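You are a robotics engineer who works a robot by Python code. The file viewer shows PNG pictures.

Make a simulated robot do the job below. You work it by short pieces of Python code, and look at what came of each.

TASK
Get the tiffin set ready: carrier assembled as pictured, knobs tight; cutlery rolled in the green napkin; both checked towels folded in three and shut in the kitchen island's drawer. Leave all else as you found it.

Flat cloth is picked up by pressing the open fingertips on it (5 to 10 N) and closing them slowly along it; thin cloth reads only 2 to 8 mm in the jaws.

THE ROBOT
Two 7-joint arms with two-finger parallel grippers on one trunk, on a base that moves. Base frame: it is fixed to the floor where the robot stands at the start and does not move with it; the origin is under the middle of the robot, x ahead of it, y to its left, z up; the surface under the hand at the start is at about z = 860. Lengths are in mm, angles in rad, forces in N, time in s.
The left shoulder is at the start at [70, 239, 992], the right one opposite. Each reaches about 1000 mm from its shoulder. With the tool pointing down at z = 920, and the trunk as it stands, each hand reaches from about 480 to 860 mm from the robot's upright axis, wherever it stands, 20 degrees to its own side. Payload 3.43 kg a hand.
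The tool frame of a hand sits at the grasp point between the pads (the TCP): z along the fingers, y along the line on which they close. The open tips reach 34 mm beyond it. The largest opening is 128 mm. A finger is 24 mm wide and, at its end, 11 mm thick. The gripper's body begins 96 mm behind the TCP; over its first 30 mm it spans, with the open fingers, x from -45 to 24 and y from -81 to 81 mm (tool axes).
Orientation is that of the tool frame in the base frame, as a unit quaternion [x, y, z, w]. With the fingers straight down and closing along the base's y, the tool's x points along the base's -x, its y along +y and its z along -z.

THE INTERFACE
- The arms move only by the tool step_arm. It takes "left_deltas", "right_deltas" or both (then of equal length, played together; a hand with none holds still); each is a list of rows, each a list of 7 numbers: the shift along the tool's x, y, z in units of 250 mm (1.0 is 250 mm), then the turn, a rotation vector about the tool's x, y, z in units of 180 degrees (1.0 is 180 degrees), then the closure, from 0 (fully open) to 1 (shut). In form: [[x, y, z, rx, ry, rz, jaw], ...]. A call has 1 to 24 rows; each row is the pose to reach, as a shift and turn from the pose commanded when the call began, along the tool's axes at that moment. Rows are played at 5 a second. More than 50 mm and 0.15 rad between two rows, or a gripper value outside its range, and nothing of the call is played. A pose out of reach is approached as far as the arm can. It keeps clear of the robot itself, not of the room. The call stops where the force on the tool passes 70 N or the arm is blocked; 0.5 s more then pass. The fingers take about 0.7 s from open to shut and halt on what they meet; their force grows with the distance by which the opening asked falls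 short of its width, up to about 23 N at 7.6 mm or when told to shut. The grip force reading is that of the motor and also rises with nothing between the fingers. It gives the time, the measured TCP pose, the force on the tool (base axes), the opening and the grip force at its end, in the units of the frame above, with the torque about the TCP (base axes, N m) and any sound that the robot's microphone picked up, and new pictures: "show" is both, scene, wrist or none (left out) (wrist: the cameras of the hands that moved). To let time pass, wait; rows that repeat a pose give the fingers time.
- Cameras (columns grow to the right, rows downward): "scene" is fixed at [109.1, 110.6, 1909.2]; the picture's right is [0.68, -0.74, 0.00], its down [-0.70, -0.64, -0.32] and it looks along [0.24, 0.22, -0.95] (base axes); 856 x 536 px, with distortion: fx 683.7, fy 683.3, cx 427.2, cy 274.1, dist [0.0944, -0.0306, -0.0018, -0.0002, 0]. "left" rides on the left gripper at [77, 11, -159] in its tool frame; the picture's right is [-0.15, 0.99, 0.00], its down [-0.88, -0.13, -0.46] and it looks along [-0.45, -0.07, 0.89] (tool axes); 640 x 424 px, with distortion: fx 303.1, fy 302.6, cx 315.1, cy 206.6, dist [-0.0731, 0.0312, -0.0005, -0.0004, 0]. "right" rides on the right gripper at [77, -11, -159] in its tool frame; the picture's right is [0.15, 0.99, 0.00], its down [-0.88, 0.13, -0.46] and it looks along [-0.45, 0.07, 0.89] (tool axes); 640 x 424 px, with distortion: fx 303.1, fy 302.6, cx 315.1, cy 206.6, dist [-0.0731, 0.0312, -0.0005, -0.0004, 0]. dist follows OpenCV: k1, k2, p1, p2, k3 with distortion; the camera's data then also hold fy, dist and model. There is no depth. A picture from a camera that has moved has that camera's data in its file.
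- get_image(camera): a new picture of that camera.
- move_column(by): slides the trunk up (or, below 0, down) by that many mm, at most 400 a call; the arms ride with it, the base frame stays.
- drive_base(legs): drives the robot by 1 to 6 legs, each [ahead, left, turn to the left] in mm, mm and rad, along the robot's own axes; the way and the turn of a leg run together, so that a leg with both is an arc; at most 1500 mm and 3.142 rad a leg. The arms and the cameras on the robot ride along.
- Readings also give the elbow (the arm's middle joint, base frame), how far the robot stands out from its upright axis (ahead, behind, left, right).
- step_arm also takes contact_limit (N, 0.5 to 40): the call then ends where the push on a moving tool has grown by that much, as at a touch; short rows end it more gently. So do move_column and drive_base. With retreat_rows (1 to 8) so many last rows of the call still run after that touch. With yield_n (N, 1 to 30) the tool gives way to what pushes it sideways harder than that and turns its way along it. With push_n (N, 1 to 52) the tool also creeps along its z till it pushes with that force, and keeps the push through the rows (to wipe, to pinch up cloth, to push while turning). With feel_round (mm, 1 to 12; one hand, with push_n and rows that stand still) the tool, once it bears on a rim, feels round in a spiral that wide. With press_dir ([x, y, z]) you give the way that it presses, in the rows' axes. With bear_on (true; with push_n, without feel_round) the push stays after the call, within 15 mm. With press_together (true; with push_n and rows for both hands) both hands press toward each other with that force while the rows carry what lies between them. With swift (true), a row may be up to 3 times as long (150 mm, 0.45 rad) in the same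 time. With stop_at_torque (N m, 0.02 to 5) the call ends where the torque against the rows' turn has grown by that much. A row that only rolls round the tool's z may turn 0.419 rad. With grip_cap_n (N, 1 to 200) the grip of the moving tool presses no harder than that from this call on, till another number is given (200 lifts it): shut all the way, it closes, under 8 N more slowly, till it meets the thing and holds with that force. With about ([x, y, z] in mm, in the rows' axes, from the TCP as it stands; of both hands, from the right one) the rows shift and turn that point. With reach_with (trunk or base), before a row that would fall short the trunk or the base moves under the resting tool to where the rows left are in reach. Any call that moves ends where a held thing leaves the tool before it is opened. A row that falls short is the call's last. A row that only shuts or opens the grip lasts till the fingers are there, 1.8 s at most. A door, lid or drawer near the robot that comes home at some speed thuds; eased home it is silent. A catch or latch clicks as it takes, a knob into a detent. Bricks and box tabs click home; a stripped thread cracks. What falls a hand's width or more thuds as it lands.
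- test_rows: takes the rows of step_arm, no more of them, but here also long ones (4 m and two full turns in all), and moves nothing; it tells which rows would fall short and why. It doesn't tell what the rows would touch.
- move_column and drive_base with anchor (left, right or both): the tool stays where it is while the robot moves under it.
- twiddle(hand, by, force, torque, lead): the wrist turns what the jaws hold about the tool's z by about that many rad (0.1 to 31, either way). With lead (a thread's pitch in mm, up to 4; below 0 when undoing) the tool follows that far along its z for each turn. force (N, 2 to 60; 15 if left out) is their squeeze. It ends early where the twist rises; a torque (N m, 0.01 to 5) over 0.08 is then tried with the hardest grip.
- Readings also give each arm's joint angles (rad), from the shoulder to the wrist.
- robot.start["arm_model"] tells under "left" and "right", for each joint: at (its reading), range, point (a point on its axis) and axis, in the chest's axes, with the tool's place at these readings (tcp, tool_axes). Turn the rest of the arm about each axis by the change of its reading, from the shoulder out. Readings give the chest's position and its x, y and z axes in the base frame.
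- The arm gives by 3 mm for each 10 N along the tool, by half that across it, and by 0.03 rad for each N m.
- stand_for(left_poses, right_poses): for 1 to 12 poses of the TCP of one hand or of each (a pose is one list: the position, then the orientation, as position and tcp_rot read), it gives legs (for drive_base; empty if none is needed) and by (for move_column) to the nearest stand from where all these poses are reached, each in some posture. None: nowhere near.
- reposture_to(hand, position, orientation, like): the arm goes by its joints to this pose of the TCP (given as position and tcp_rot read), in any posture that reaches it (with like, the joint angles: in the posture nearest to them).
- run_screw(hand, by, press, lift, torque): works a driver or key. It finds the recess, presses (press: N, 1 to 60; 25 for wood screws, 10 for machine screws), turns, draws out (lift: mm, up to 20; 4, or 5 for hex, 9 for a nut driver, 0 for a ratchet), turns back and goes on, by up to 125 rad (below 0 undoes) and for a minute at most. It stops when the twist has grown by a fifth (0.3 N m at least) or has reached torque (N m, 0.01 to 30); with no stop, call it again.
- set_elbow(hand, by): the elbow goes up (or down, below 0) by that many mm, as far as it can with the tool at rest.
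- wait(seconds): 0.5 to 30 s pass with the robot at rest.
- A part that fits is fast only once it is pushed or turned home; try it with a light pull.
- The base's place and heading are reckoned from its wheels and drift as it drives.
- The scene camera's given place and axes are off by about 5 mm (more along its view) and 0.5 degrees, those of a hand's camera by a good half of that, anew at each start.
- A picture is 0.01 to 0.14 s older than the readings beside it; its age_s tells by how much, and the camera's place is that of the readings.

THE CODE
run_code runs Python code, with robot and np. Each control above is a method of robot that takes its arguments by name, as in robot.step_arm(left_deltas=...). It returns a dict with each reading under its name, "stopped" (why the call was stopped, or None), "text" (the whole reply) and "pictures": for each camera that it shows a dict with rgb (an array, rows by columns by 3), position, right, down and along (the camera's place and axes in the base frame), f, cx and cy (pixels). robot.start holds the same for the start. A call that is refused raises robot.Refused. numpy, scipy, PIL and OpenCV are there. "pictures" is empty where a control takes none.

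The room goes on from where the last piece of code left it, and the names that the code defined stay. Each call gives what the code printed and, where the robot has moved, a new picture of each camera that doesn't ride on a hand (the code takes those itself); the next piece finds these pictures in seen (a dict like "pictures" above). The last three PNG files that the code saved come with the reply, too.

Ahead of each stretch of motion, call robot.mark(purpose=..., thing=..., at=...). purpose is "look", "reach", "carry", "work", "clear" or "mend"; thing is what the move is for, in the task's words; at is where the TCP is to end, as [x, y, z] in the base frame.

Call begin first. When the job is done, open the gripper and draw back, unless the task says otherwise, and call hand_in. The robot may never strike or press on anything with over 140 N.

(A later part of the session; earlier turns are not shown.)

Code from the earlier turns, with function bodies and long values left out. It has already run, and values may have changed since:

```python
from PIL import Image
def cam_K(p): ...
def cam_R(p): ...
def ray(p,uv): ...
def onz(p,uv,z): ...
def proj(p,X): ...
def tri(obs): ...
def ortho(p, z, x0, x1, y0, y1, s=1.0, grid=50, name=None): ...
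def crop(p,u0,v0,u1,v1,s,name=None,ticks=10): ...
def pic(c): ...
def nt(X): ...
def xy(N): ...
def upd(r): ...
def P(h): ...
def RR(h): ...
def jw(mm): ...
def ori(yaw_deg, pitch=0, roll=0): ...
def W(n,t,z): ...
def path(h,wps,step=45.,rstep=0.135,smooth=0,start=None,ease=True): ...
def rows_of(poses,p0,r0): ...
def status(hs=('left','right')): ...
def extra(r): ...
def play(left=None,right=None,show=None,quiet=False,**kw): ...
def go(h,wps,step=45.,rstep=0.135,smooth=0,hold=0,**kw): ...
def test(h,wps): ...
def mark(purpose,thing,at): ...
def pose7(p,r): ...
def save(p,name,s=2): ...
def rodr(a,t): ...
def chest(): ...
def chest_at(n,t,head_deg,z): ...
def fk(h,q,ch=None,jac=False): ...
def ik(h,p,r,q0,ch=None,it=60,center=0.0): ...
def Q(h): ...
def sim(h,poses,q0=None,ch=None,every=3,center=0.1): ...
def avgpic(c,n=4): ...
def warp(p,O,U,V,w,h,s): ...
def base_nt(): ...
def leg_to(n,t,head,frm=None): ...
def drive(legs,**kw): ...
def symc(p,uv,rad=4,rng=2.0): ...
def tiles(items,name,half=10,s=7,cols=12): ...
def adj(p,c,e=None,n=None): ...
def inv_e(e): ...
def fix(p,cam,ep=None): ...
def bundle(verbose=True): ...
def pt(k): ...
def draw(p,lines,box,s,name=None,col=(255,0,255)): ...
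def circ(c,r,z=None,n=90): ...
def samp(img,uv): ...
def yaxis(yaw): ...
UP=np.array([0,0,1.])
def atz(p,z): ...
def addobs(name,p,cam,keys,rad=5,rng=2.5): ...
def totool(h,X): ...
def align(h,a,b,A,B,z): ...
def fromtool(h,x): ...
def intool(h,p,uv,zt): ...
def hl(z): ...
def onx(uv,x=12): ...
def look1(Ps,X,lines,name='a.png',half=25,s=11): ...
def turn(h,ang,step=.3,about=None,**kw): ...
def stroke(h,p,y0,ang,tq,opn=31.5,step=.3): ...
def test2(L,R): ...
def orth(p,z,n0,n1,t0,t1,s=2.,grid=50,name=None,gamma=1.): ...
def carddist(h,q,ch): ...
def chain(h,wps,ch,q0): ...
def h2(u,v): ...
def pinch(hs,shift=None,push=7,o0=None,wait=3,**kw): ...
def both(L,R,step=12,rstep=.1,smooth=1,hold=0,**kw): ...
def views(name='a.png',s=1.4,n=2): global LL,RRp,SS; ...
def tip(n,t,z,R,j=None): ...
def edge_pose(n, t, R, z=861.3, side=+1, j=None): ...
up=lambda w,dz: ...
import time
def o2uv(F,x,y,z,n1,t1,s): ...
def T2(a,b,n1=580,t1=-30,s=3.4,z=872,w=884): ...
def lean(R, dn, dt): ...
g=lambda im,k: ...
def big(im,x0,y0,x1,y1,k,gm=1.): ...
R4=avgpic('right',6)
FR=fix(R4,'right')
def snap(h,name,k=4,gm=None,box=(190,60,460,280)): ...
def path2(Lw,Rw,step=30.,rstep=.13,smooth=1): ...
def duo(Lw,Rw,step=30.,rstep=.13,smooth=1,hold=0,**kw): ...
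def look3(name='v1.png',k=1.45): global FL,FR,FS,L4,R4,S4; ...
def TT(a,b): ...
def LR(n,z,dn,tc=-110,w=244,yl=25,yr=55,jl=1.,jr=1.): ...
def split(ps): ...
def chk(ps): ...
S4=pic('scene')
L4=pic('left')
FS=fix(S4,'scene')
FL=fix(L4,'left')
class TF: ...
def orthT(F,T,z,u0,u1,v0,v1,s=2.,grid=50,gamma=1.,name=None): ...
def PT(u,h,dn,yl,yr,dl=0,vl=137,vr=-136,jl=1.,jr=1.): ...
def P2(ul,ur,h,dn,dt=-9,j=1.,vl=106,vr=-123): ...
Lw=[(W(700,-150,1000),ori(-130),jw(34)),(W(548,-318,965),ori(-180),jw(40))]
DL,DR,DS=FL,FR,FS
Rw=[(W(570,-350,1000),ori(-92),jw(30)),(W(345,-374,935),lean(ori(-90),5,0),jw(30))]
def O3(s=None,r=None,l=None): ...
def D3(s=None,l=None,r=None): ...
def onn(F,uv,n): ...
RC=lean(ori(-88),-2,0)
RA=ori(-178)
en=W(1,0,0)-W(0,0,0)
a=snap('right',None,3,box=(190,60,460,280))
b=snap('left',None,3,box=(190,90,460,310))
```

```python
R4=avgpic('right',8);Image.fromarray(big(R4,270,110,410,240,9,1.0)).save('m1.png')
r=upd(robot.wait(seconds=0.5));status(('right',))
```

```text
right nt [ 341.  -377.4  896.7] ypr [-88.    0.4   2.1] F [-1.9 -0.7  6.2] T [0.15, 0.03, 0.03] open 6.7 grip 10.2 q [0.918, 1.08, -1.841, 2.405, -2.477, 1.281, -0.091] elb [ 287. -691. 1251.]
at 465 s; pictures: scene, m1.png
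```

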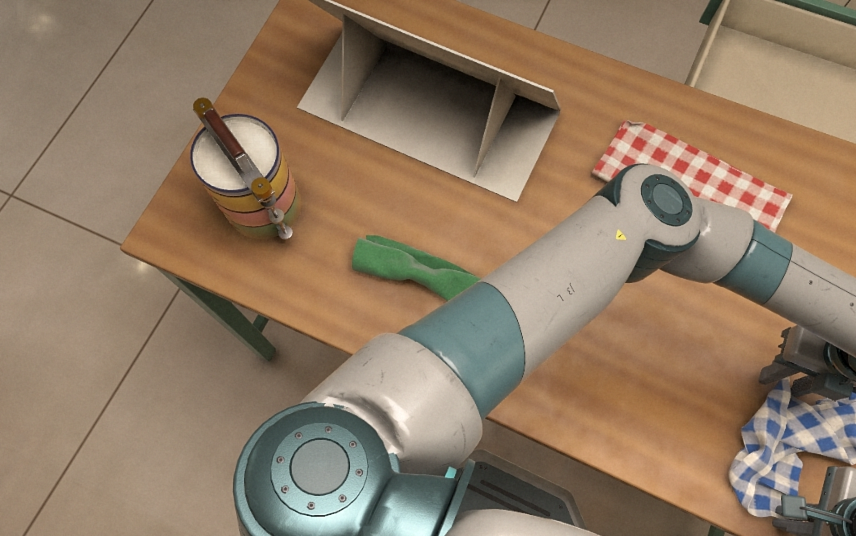

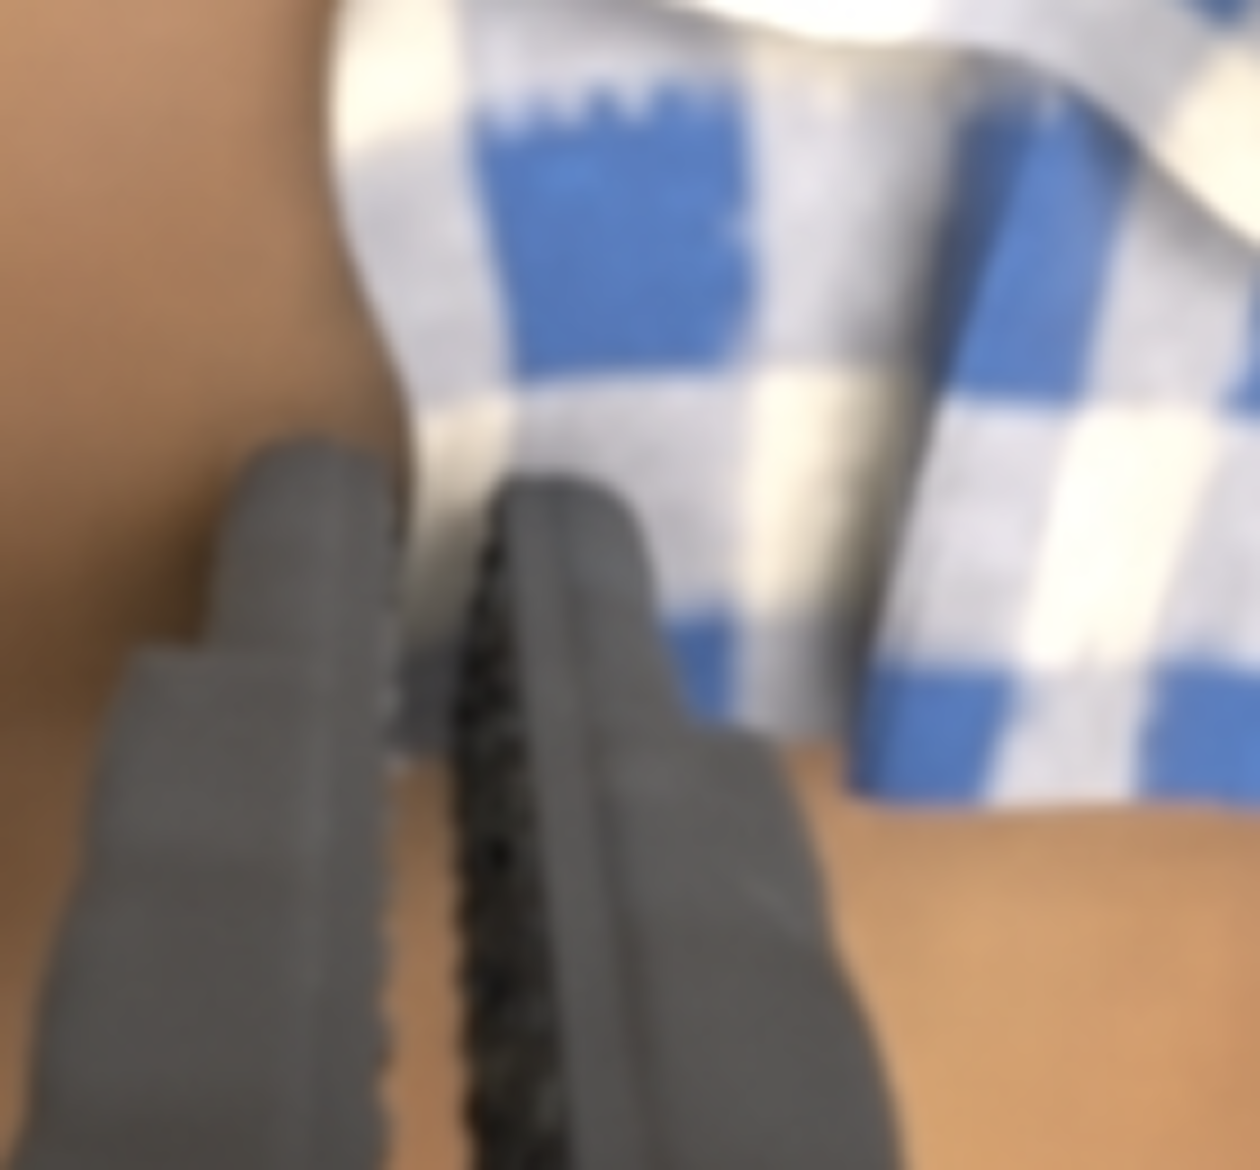

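```python
mark('mend','near corner of the blue checked towel',W(350,-377,896))
go('right',[tip(343,-377,869,RC,jw(14)),tip(351,-377,872,RC,jw(36)),tip(351,-377,863.2,RC,jw(36))],step=5,hold=1)
a=snap('right',None,3,box=(190,60,460,280))
p,r0=P('right'),RR('right')
ps=[(p,r0,jw(36))]*3+[(p-en*(36-o)*.25,r0,jw(o)) for o in (32,28,24,20,16,12)]
play(right=ps,push_n=6)
b=snap('right',None,3,box=(190,60,460,280))
Image.fromarray(np.hstack([a,b])).save('m1.png')
```

```text
>> right joints allow a turn about the tool's z of: [4.189, -3.316]
right nt [ 350.6 -377.5  895.1] ypr [-88.   -0.6   1.8] F [ 0.1 -0.3  1.2] T [0.15, 0.02, 0.03] open 34.7 grip 0.3 q [0.927, 1.063, -1.829, 2.384, -2.45, 1.299, -0.101] elb [ 294. -688. 1250.]
  >> right joints allow a turn about the tool's z of: [4.189, -3.316]
right nt [ 345.7 -377.4  895.3] ypr [-88.   -0.4   2.1] F [ 1.3 -0.3  4.6] T [0.22, -0.02, 0.01] open 11.8 grip 1.3 q [0.916, 1.07, -1.829, 2.396, -2.47, 1.297, -0.094] elb [ 290. -690. 1249.]
at 469 s; pictures: scene, m1.png
```

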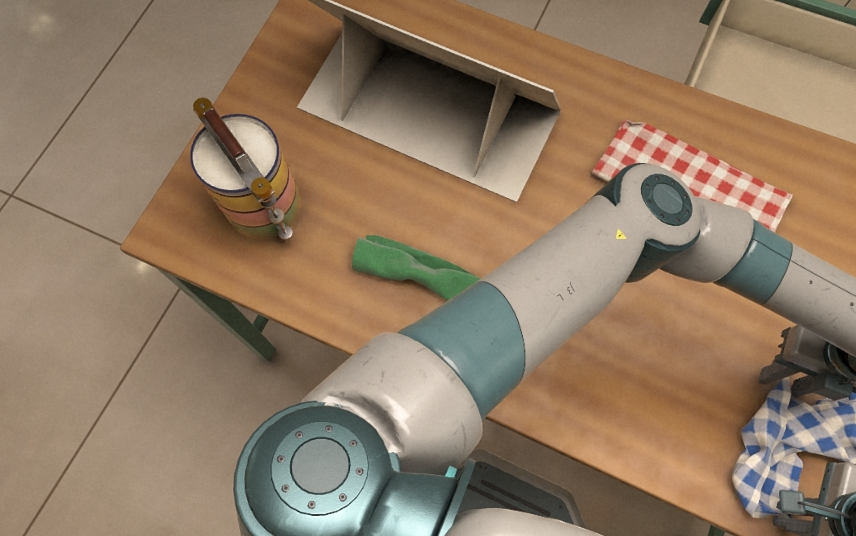

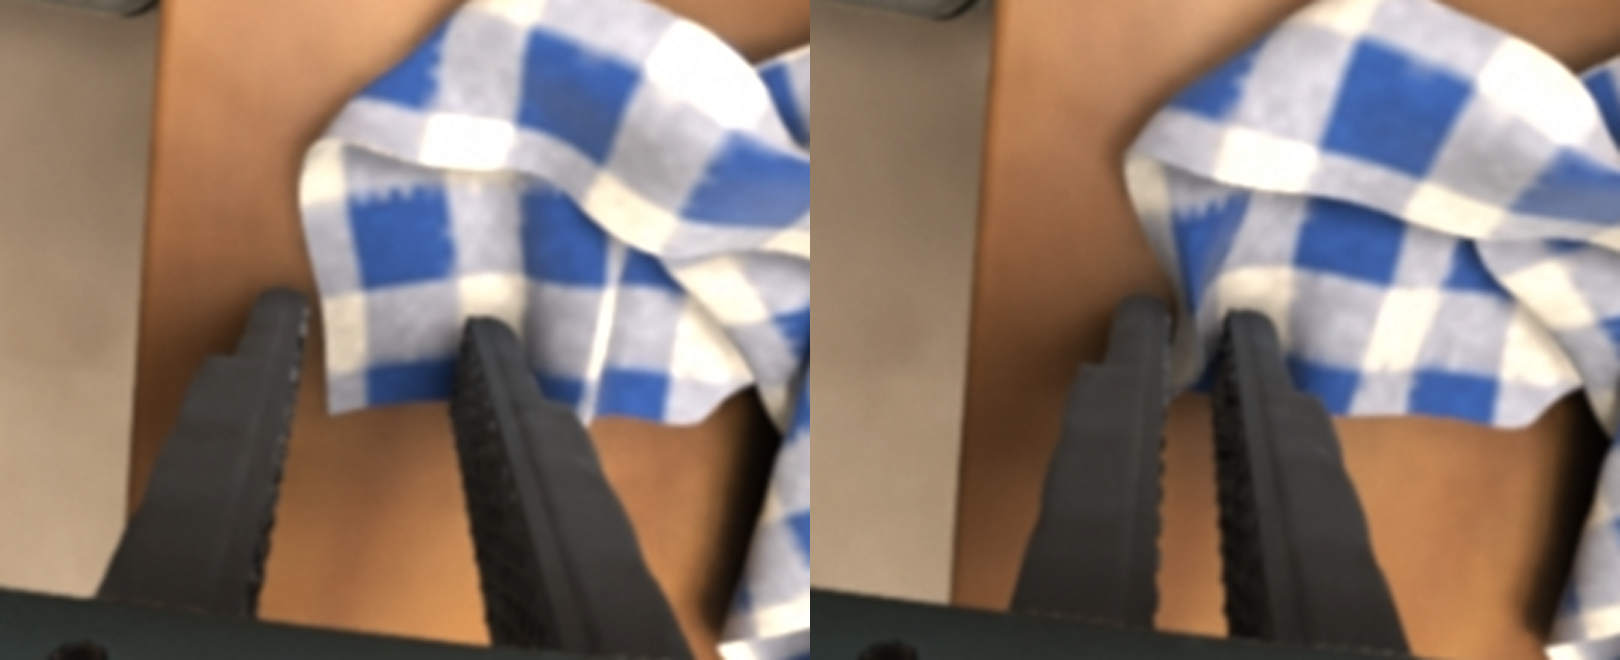

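```python
mark('reach','far corner of the blue checked towel',W(525,-330,903))
pl=[(tip(525,t_,869.5,RA)[0],RA,jw(o)) for t_,o in ((-322,28),(-325,22),(-327,17),(-329,12))]
pr=P('right')+UP*1.5
play(left=pl,right=[(P('right'),RR('right'),jw(12))],quiet=True)
play(left=[(pl[-1][0],RA,1.)],right=[(pr,RR('right'),1.)])
a=snap('right',None,3,box=(190,60,460,280));b=snap('left',None,3,box=(190,90,460,310))
Image.fromarray(np.hstack([b,a])).save('m1.png')
```

```text
>> left joints allow a turn about the tool's z of: [1.396, -4.712] | right joints allow a turn about the tool's z of: [4.189, -3.316]
  >> left joints allow a turn about the tool's z of: [1.396, -4.712] | right joints allow a turn about the tool's z of: [4.189, -3.316]
left nt [ 525.1 -329.3  904.1] ypr [-1.78e+02 -1.00e-01 -0.00e+00] F [ 0.3  0.3 -0.2] T [-0.06, 0.03, -0.02] open 1.9 grip 22.9 q [1.204, -0.307, -1.852, 1.138, 1.309, -1.281, -1.576] elb [ 476.   -8. 1246.]
right nt [ 345.  -377.3  895.5] ypr [-88.1  -0.2   1.9] F [ 0.7 -0.5  2.9] T [0.04, 0.05, 0.0] open 3.2 grip 3.4 q [0.915, 1.07, -1.829, 2.398, -2.47, 1.297, -0.093] elb [ 290. -689. 1249.]
at 471 s; pictures: scene, m1.png
```

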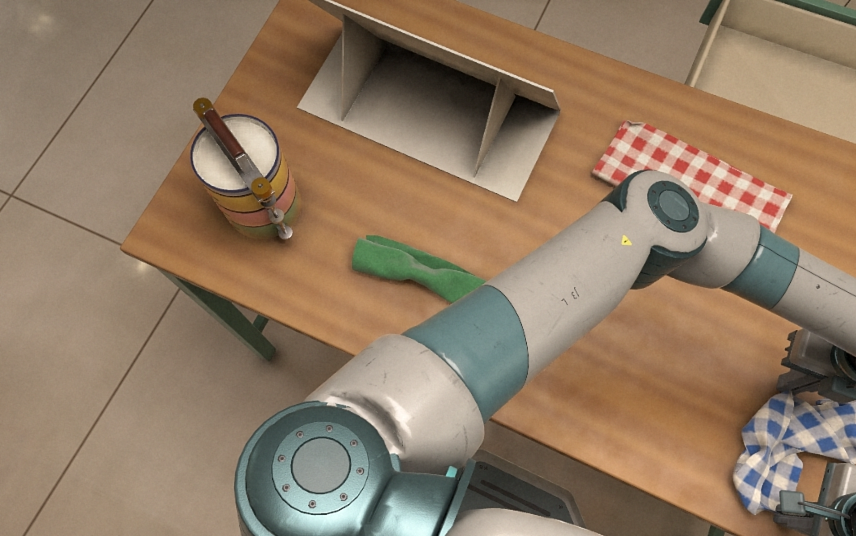

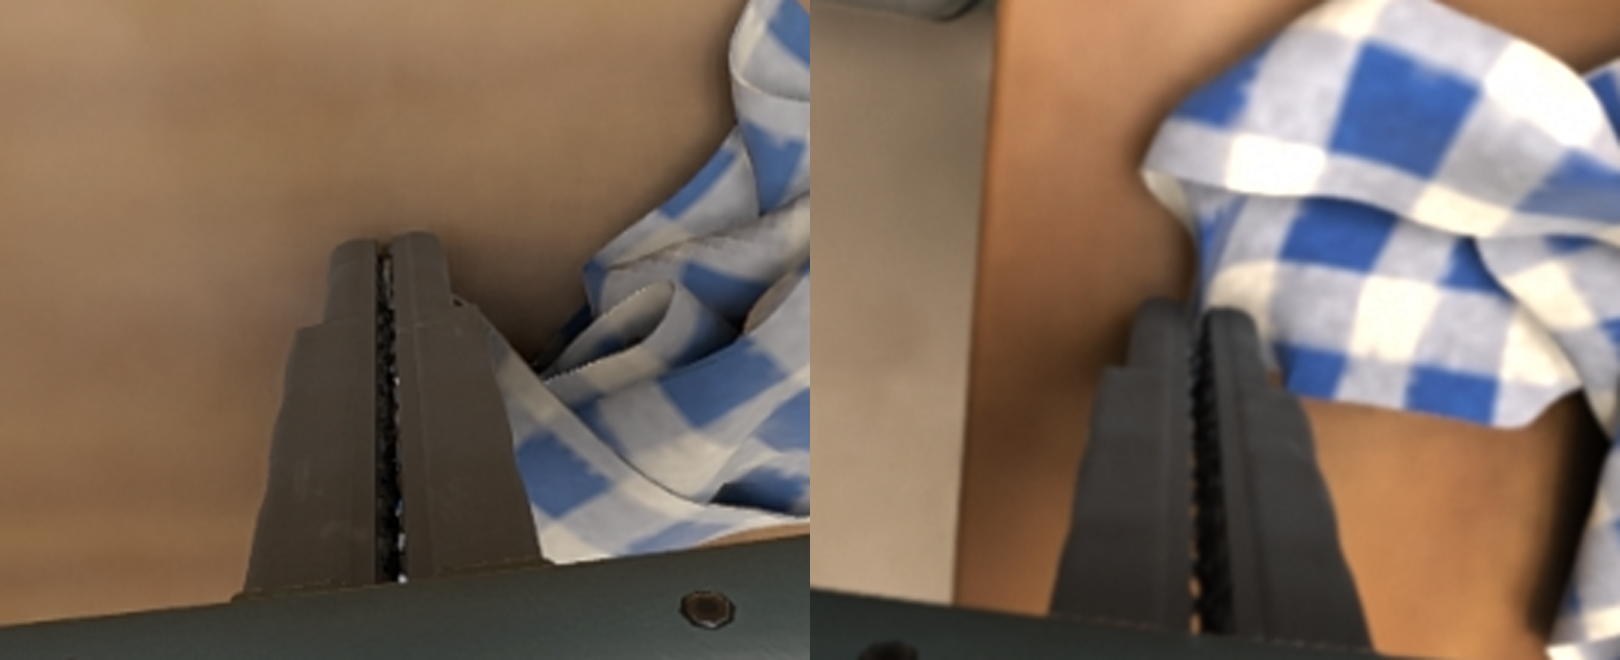

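```python
def LB(n,z,dn,tc=-170,w=262,dz=13):
    R=lean(ori(-90),dn,0);return tip(n,tc+w/2,z+dz,R,1.),tip(n,tc-w/2,z,R,1.)
ps=[(tip(522,-295,930,ori(-168),1.),tip(352,-380,915,lean(ori(-90),5,0),1.)),
    (tip(500,-160,1060,ori(-125),1.),tip(385,-355,1045,lean(ori(-90),14,0),1.)),
    (tip(430,-52,1205,lean(ori(-95),10,0),1.),tip(400,-305,1190,lean(ori(-90),14,0),1.)),
    LB(395,1262,12)]
chk(ps+[LB(440,1205,5),LB(560,1085,-10),LB(685,965,-25),LB(555,875,-35)])
print([np.linalg.norm(a[0]-b[0]).round() for a,b in ps])
```

```text
left [ 522. -295.  964.] [ 1.23 -0.18 -1.71  1.37  1.26 -1.43 -1.34] err 0.0 marg 0.22 card 261.0
left [ 500. -160. 1094.] [ 1.53  0.14 -1.71  1.91  1.48 -1.44 -0.41] err 0.0 marg 0.54 card 303.0
left [ 436.  -52. 1238.] [ 1.82  0.4  -1.63  2.16  1.95 -1.45  0.06] err 0.0 marg 0.35 card 378.0
left [ 402.  -39. 1308.] [ 1.94  0.44 -1.54  2.2   2.15 -1.48  0.17] err 0.0 marg 0.31 card 435.0
left [ 443.  -39. 1252.] [ 1.88  0.43 -1.64  2.21  1.92 -1.44  0.17] err 0.0 marg 0.3 card 382.0
left [ 554.  -39. 1131.] [ 1.67  0.42 -1.79  2.09  1.38 -1.39  0.12] err 0.0 marg 0.42 card 263.0
left [ 671.  -39. 1009.] [ 1.35  0.4  -1.76  1.81  0.85 -1.33 -0.01] err 0.0 marg 0.68 card 192.0
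left [535. -39. 916.] [ 0.96  0.42 -1.78  2.08  0.26 -1.59  0.2 ] err 0.0 marg 0.41 card 259.0
right [ 355. -380.  949.] [ 0.95  1.09 -1.64  2.42 -2.14  1.41 -0.19] err 0.0 marg 0.1 card 613.0
right [ 393. -355. 1078.] [ 1.34  1.01 -1.6   2.39 -1.58  1.55 -0.19] err 0.0 marg 0.13 card 571.0
right [ 408. -305. 1223.] [ 1.79  0.86 -1.65  2.36 -1.17  1.56 -0.08] err 0.0 marg 0.15 card 556.0
right [ 402. -301. 1295.] [ 1.98  0.85 -1.63  2.35 -0.99  1.58 -0.08] err 0.0 marg 0.17 card 588.0
right [ 443. -301. 1239.] [ 1.9   0.85 -1.71  2.35 -1.25  1.51 -0.09] err 0.0 marg 0.16 card 551.0
right [ 554. -301. 1118.] [ 1.61  0.82 -1.76  2.22 -1.83  1.4  -0.14] err 0.0 marg 0.29 card 480.0
right [ 671. -301.  996.] [ 1.28  0.74 -1.71  1.92 -2.33  1.22 -0.21] err 0.0 marg 0.53 card 449.0
right [ 535. -301.  903.] [ 0.93  0.81 -1.69  2.16 -2.81  1.34  0.  ] err 28.3 marg 0.05 card 498.0
right hand would fall short: row 8 (row 8: joint 5 at its end (1 is at the shoulder); short by 26.0 mm and 0.035 rad; another posture of the arm reaches the last pose; with reach_with the robot looks for a place from which the rows are in reach)
[np.float64(188.0), np.float64(223.0), np.float64(255.0), np.float64(262.0)]
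at 471 s; pictures: scene
```

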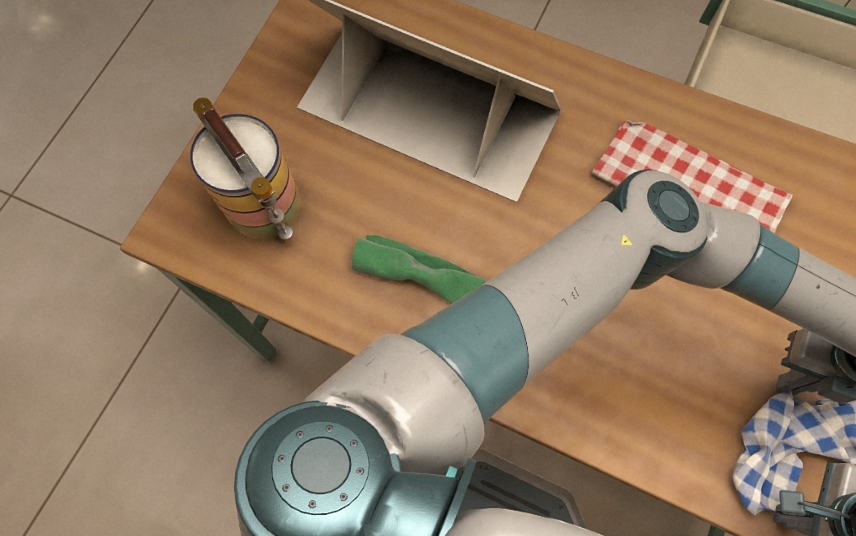

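```python
mark('work','spread the blue checked towel',ps[-1][0][0])
ps[-1]=LB(400,1275,12,w=258)
duo(*split(ps),step=26,smooth=1.5,hold=5)
time.sleep(1)
S4=pic('scene');L4=pic('left');R4=pic('right');FS=fix(S4,'scene');FL=fix(L4,'left');FR=fix(R4,'right')
Image.fromarray(np.hstack([big(L4,0,0,640,330,1.45,.85),big(R4,0,0,640,330,1.45,1.25)])).save('v1.png')
Image.fromarray(big(S4,520,200,856,536,4,.8)).save('m1.png')
```

```text
>> left joints allow a turn about the tool's z of: [2.793, -3.142] | right joints allow a turn about the tool's z of: [3.142, -2.793]
  >> left joints allow a turn about the tool's z of: [3.316, -3.665] | right joints allow a turn about the tool's z of: [3.491, -3.142]
left nt [ 405.6  -39.7 1320. ] ypr [-90.3  -0.  -11.5] F [ 0.2  0.8 -0.7] T [-0.16, -0.02, -0.01] open 1.9 grip 23.3 q [1.796, 0.401, -1.33, 2.182, 2.122, -1.662, 0.272] elb [ 501.  290. 1494.]
right nt [ 406.2 -297.1 1307.1] ypr [-89.8  -0.2 -12.2] F [ 0.9  1.3 -0.2] T [-0.24, 0.07, 0.03] open 3.0 grip 3.3 q [1.785, 0.834, -1.342, 2.328, -0.981, 1.751, 0.014] elb [ 412. -624. 1469.]
at 480 s; pictures: scene, v1.png, m1.png
```

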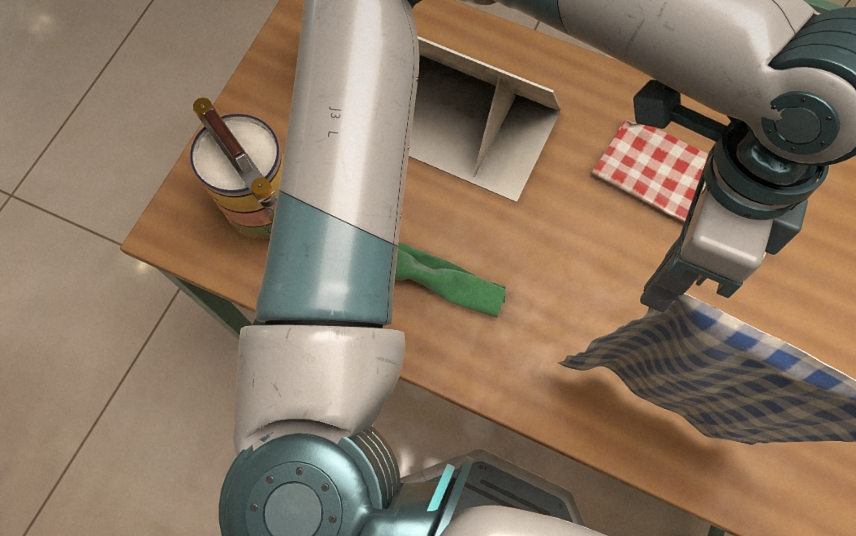

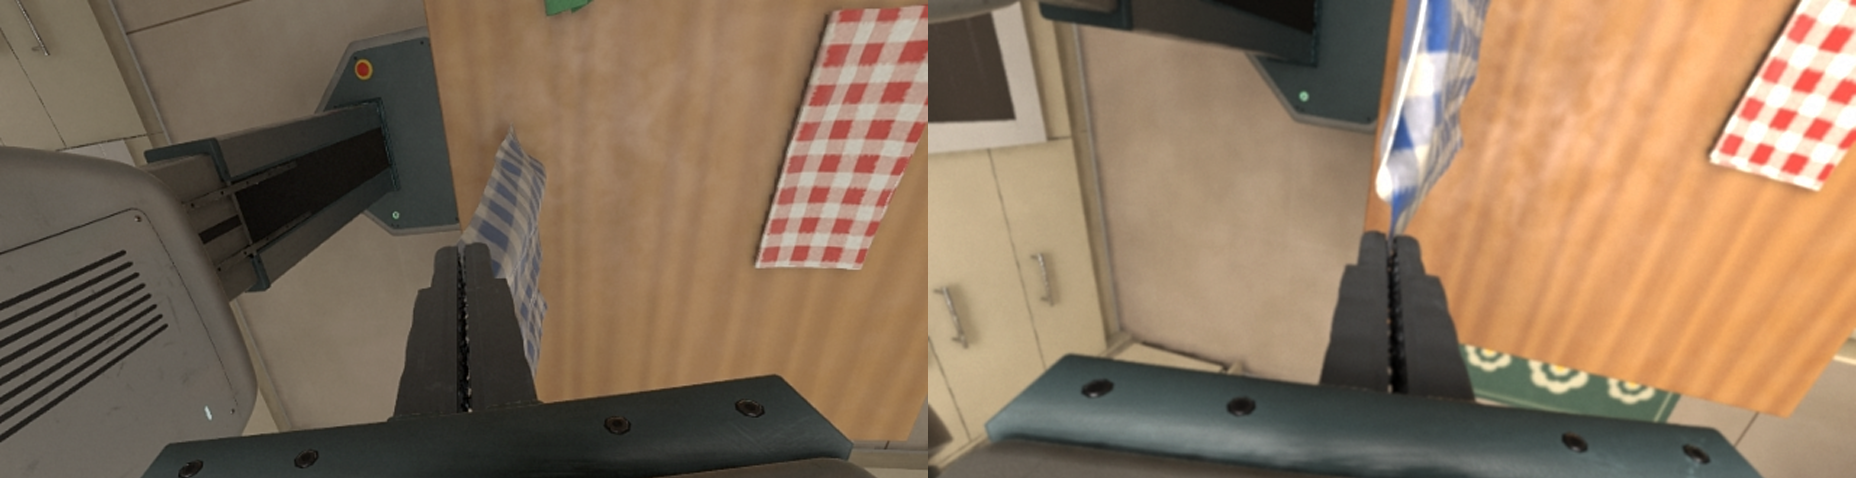

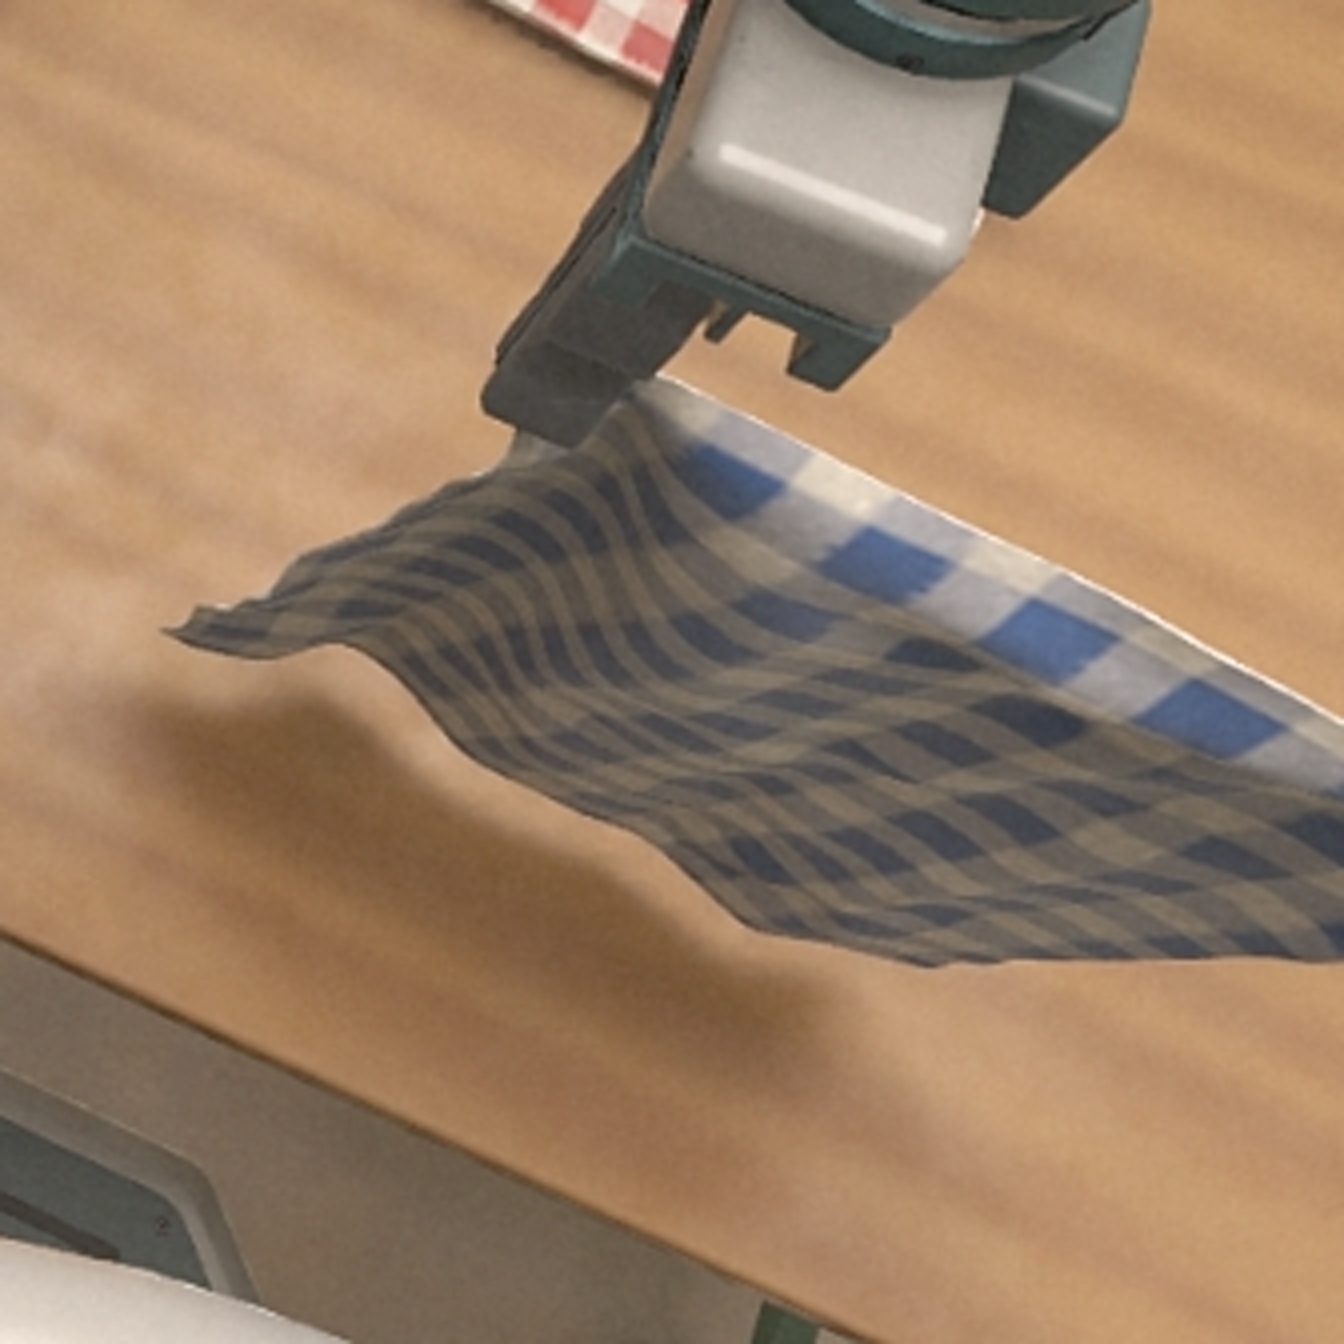

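```python
S4=pic('scene');L4=pic('left');FS=fix(S4,'scene');FL=fix(L4,'left')
X=tri([(FS,(560,357.3)),(FL,(352.4,86.5))]);print(nt(X[0]),X[1])
Image.fromarray(np.hstack([big(S4,540,330,600,390,10),big(L4,320,60,380,120,10)])).save('m1.png')
# column and base in the left picture (1.45x px): foot front corners, carriage corners
for nm,uv in [('foot L',(384,101)),('foot R',(398,189)),('ring L',(216,139)),('ring R',(268,289))]:
    uv=(uv[0]/1.45,uv[1]/1.45)
    print(nm,[nt(onz(FL,uv,z)).round() for z in (200,300,400,800,900,1000)])
print(base_nt())
```

```text
[395.40580737  -9.58100529 966.5198887 ] [1.43, 1.43]
foot L [array([-30.,  22., 200.]), array([  7.,  23., 300.]), array([ 45.,  25., 400.]), array([194.,  31., 800.]), array([231.,  33., 900.]), array([ 268.,   35., 1000.])]
foot R [array([ -43., -231.,  200.]), array([  -4., -209.,  300.]), array([  34., -188.,  400.]), array([ 187., -103.,  800.]), array([225., -81., 900.]), array([ 264.,  -60., 1000.])]
ring L [array([-623.,   -1.,  200.]), array([-539.,    2.,  300.]), array([-455.,    6.,  400.]), array([-121.,   19.,  800.]), array([-37.,  23., 900.]), array([  47.,   26., 1000.])]
ring R [array([-636., -544.,  200.]), array([-551., -498.,  300.]), array([-466., -452.,  400.]), array([-128., -269.,  800.]), array([ -43., -223.,  900.]), array([  42., -177., 1000.])]
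(np.float64(39.265875911998606), np.float64(-90.80997185807034), np.float64(0.16925560966447942))
at 481 s; pictures: m1.png
```

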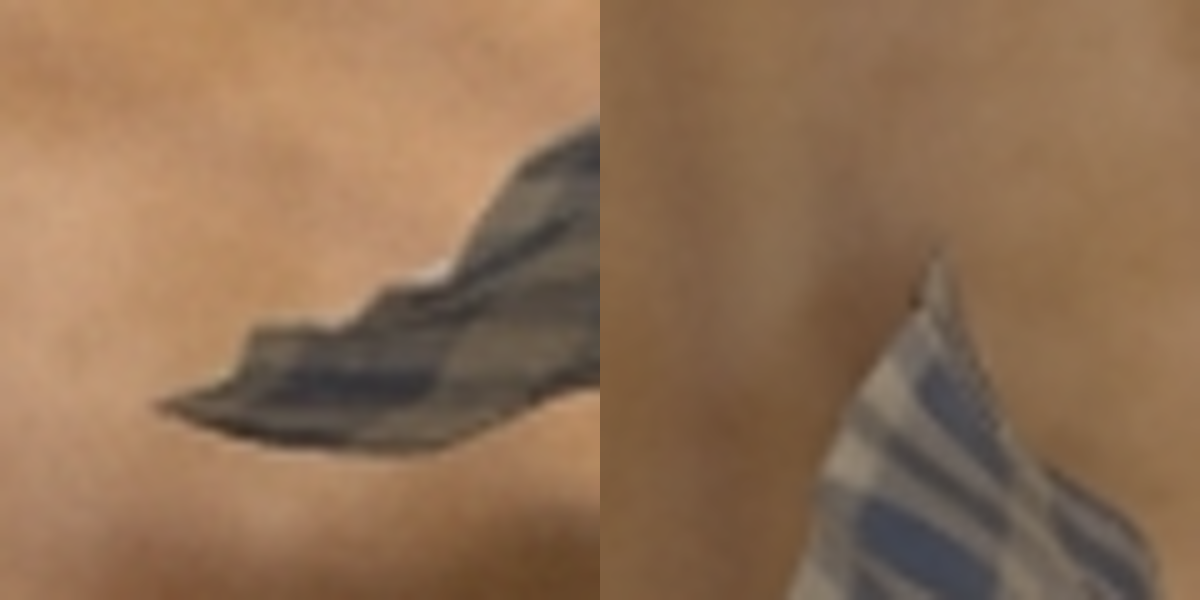

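```python
def tipS(p):
    im=p['rgb'][335:400,535:600].astype(float);m=(im[...,0]-im[...,2])<42;ys,xs=np.nonzero(m);i=np.argsort(xs)[:3];return 535+xs[i].mean()-1,335+ys[i].mean()
def tipL(p):
    im=p['rgb'][60:130,320:390].astype(float);m=(im[...,0]-im[...,2])<38;ys,xs=np.nonzero(m);i=np.argsort(ys)[:3];return 320+xs[i].mean(),60+ys[i].mean()-1.5
A_=[];B_=[]
for i in range(10):
    s=pic('scene');l=pic('left');A_.append(tipS(s));B_.append(tipL(l))
print(np.round(A_,1).T,np.round(B_,1).T)
X=tri([(fix(s,'scene'),np.mean(A_,0)),(fix(l,'left'),np.mean(B_,0))]);print(nt(X[0]),X[1])
Image.fromarray(big(s,540,280,856,460,5.5,.6)).save('m1.png')
```

```text
[[557.7 557.7 558.3 557.7 557.7 557.7 558.3 558.3 558.3 558.3]
 [370.3 370.3 370.3 370.3 370.3 370.3 370.3 370.3 370.3 370.3]] [[352.7 352.7 352.7 352.7 352.7 352.7 353.  353.  352.7 352.7]
 [ 86.2  86.5  86.2  87.2  86.5  87.2  87.5  87.8  87.2  87.2]]
[390.5976245  -17.22654463 912.84663152] [0.18, 0.18]
at 481 s; pictures: m1.png
```

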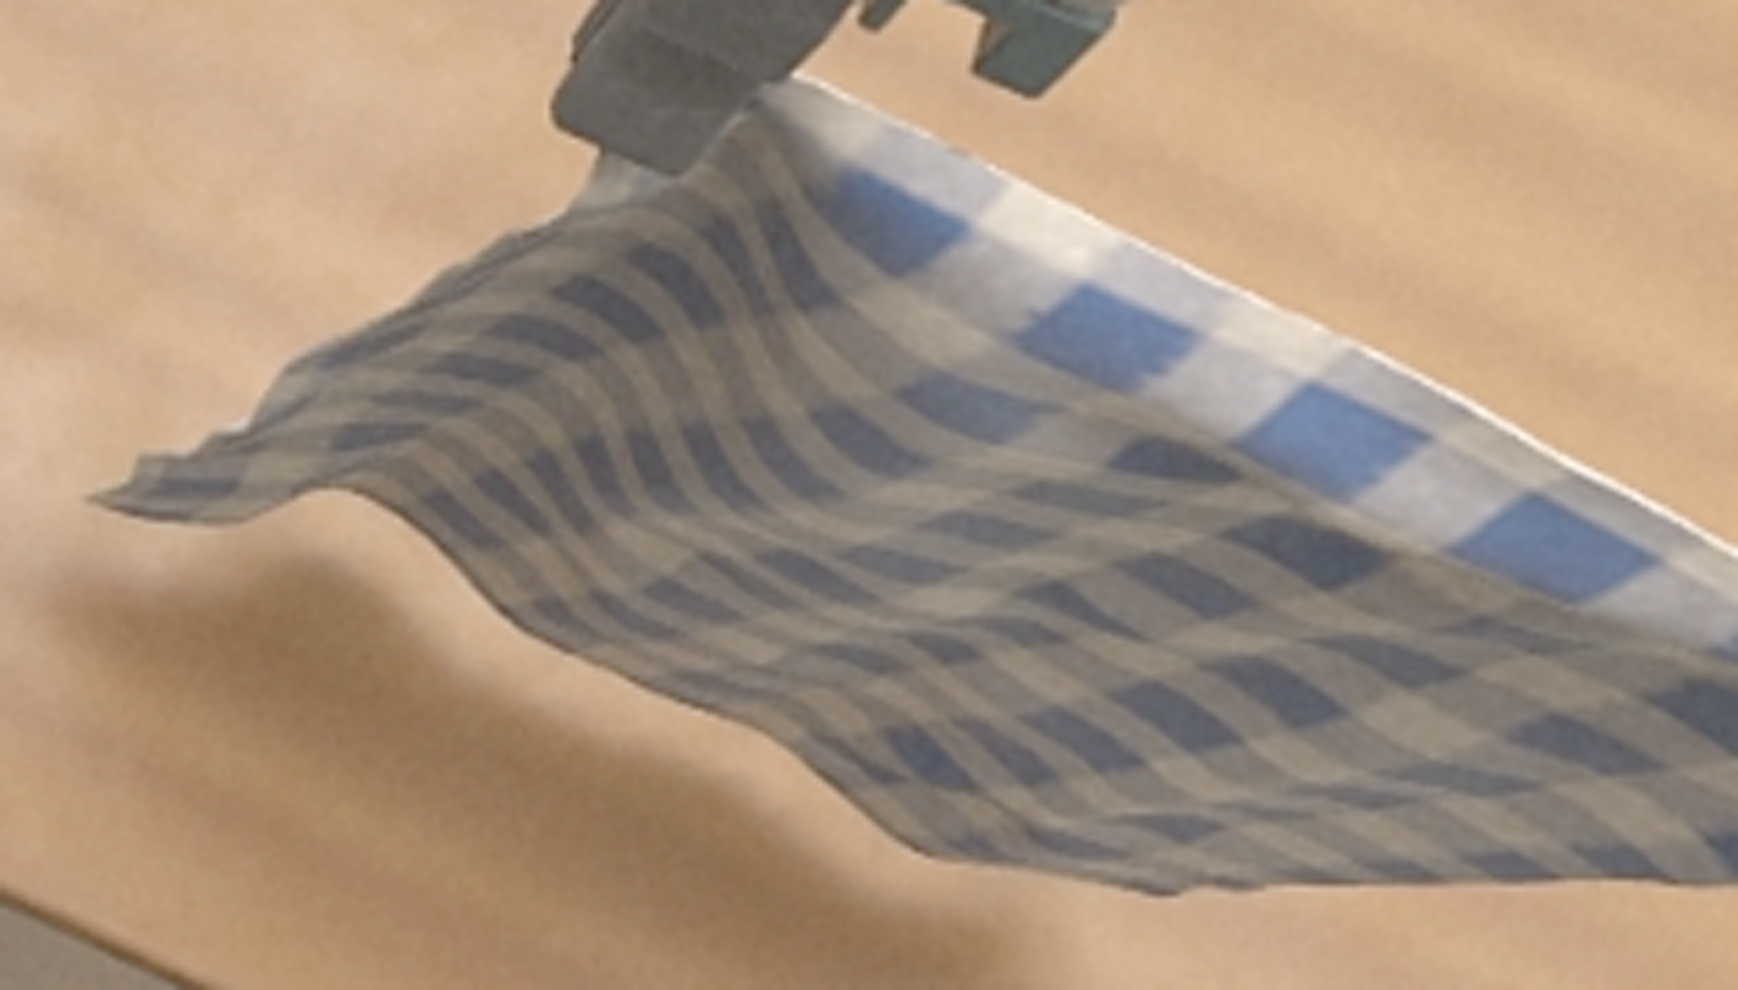

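```python
k=dict(w=259)
ps=[LB(385,1252,15,**k),LB(412,1205,10,**k),LB(500,1110,2,**k),LB(590,1020,-6,**k)]
test2(*[[w[:2] for w in x] for x in split(ps)])
mark('work','lay out the blue checked towel',ps[-1][0][0])
duo(*split(ps),step=22,smooth=1.5,hold=1)
look3()
Image.fromarray(np.hstack([orth(FS,862,340,760,-360,20,s=2.2),orth(FR,862,340,760,-360,20,s=2.2,gamma=1.25)])).save('m1.png')
Image.fromarray(big(S4,540,170,856,470,4.5,.8)).save('m2.png')
```

```text
every row is in reach
  >> left joints allow a turn about the tool's z of: [2.967, -3.316] | right joints allow a turn about the tool's z of: [3.491, -2.793]
left nt [ 585.6  -39.7 1065.9] ypr [-89.8  -0.1   5.7] F [-0.1  0.6 -0.3] T [-0.12, -0.03, -0.03] open 1.9 grip 23.1 q [1.442, 0.415, -1.669, 1.925, 1.302, -1.464, -0.035] elb [ 508.  294. 1341.]
right nt [ 587.5 -299.9 1055. ] ypr [-90.1   0.2   6.3] F [-0.8 -0.4 -0.6] T [0.11, -0.1, 0.01] open 3.0 grip 2.4 q [1.353, 0.792, -1.585, 2.047, -1.894, 1.456, -0.291] elb [ 426. -610. 1326.]
at 485 s; pictures: scene, v1.png, m1.png, m2.png
```

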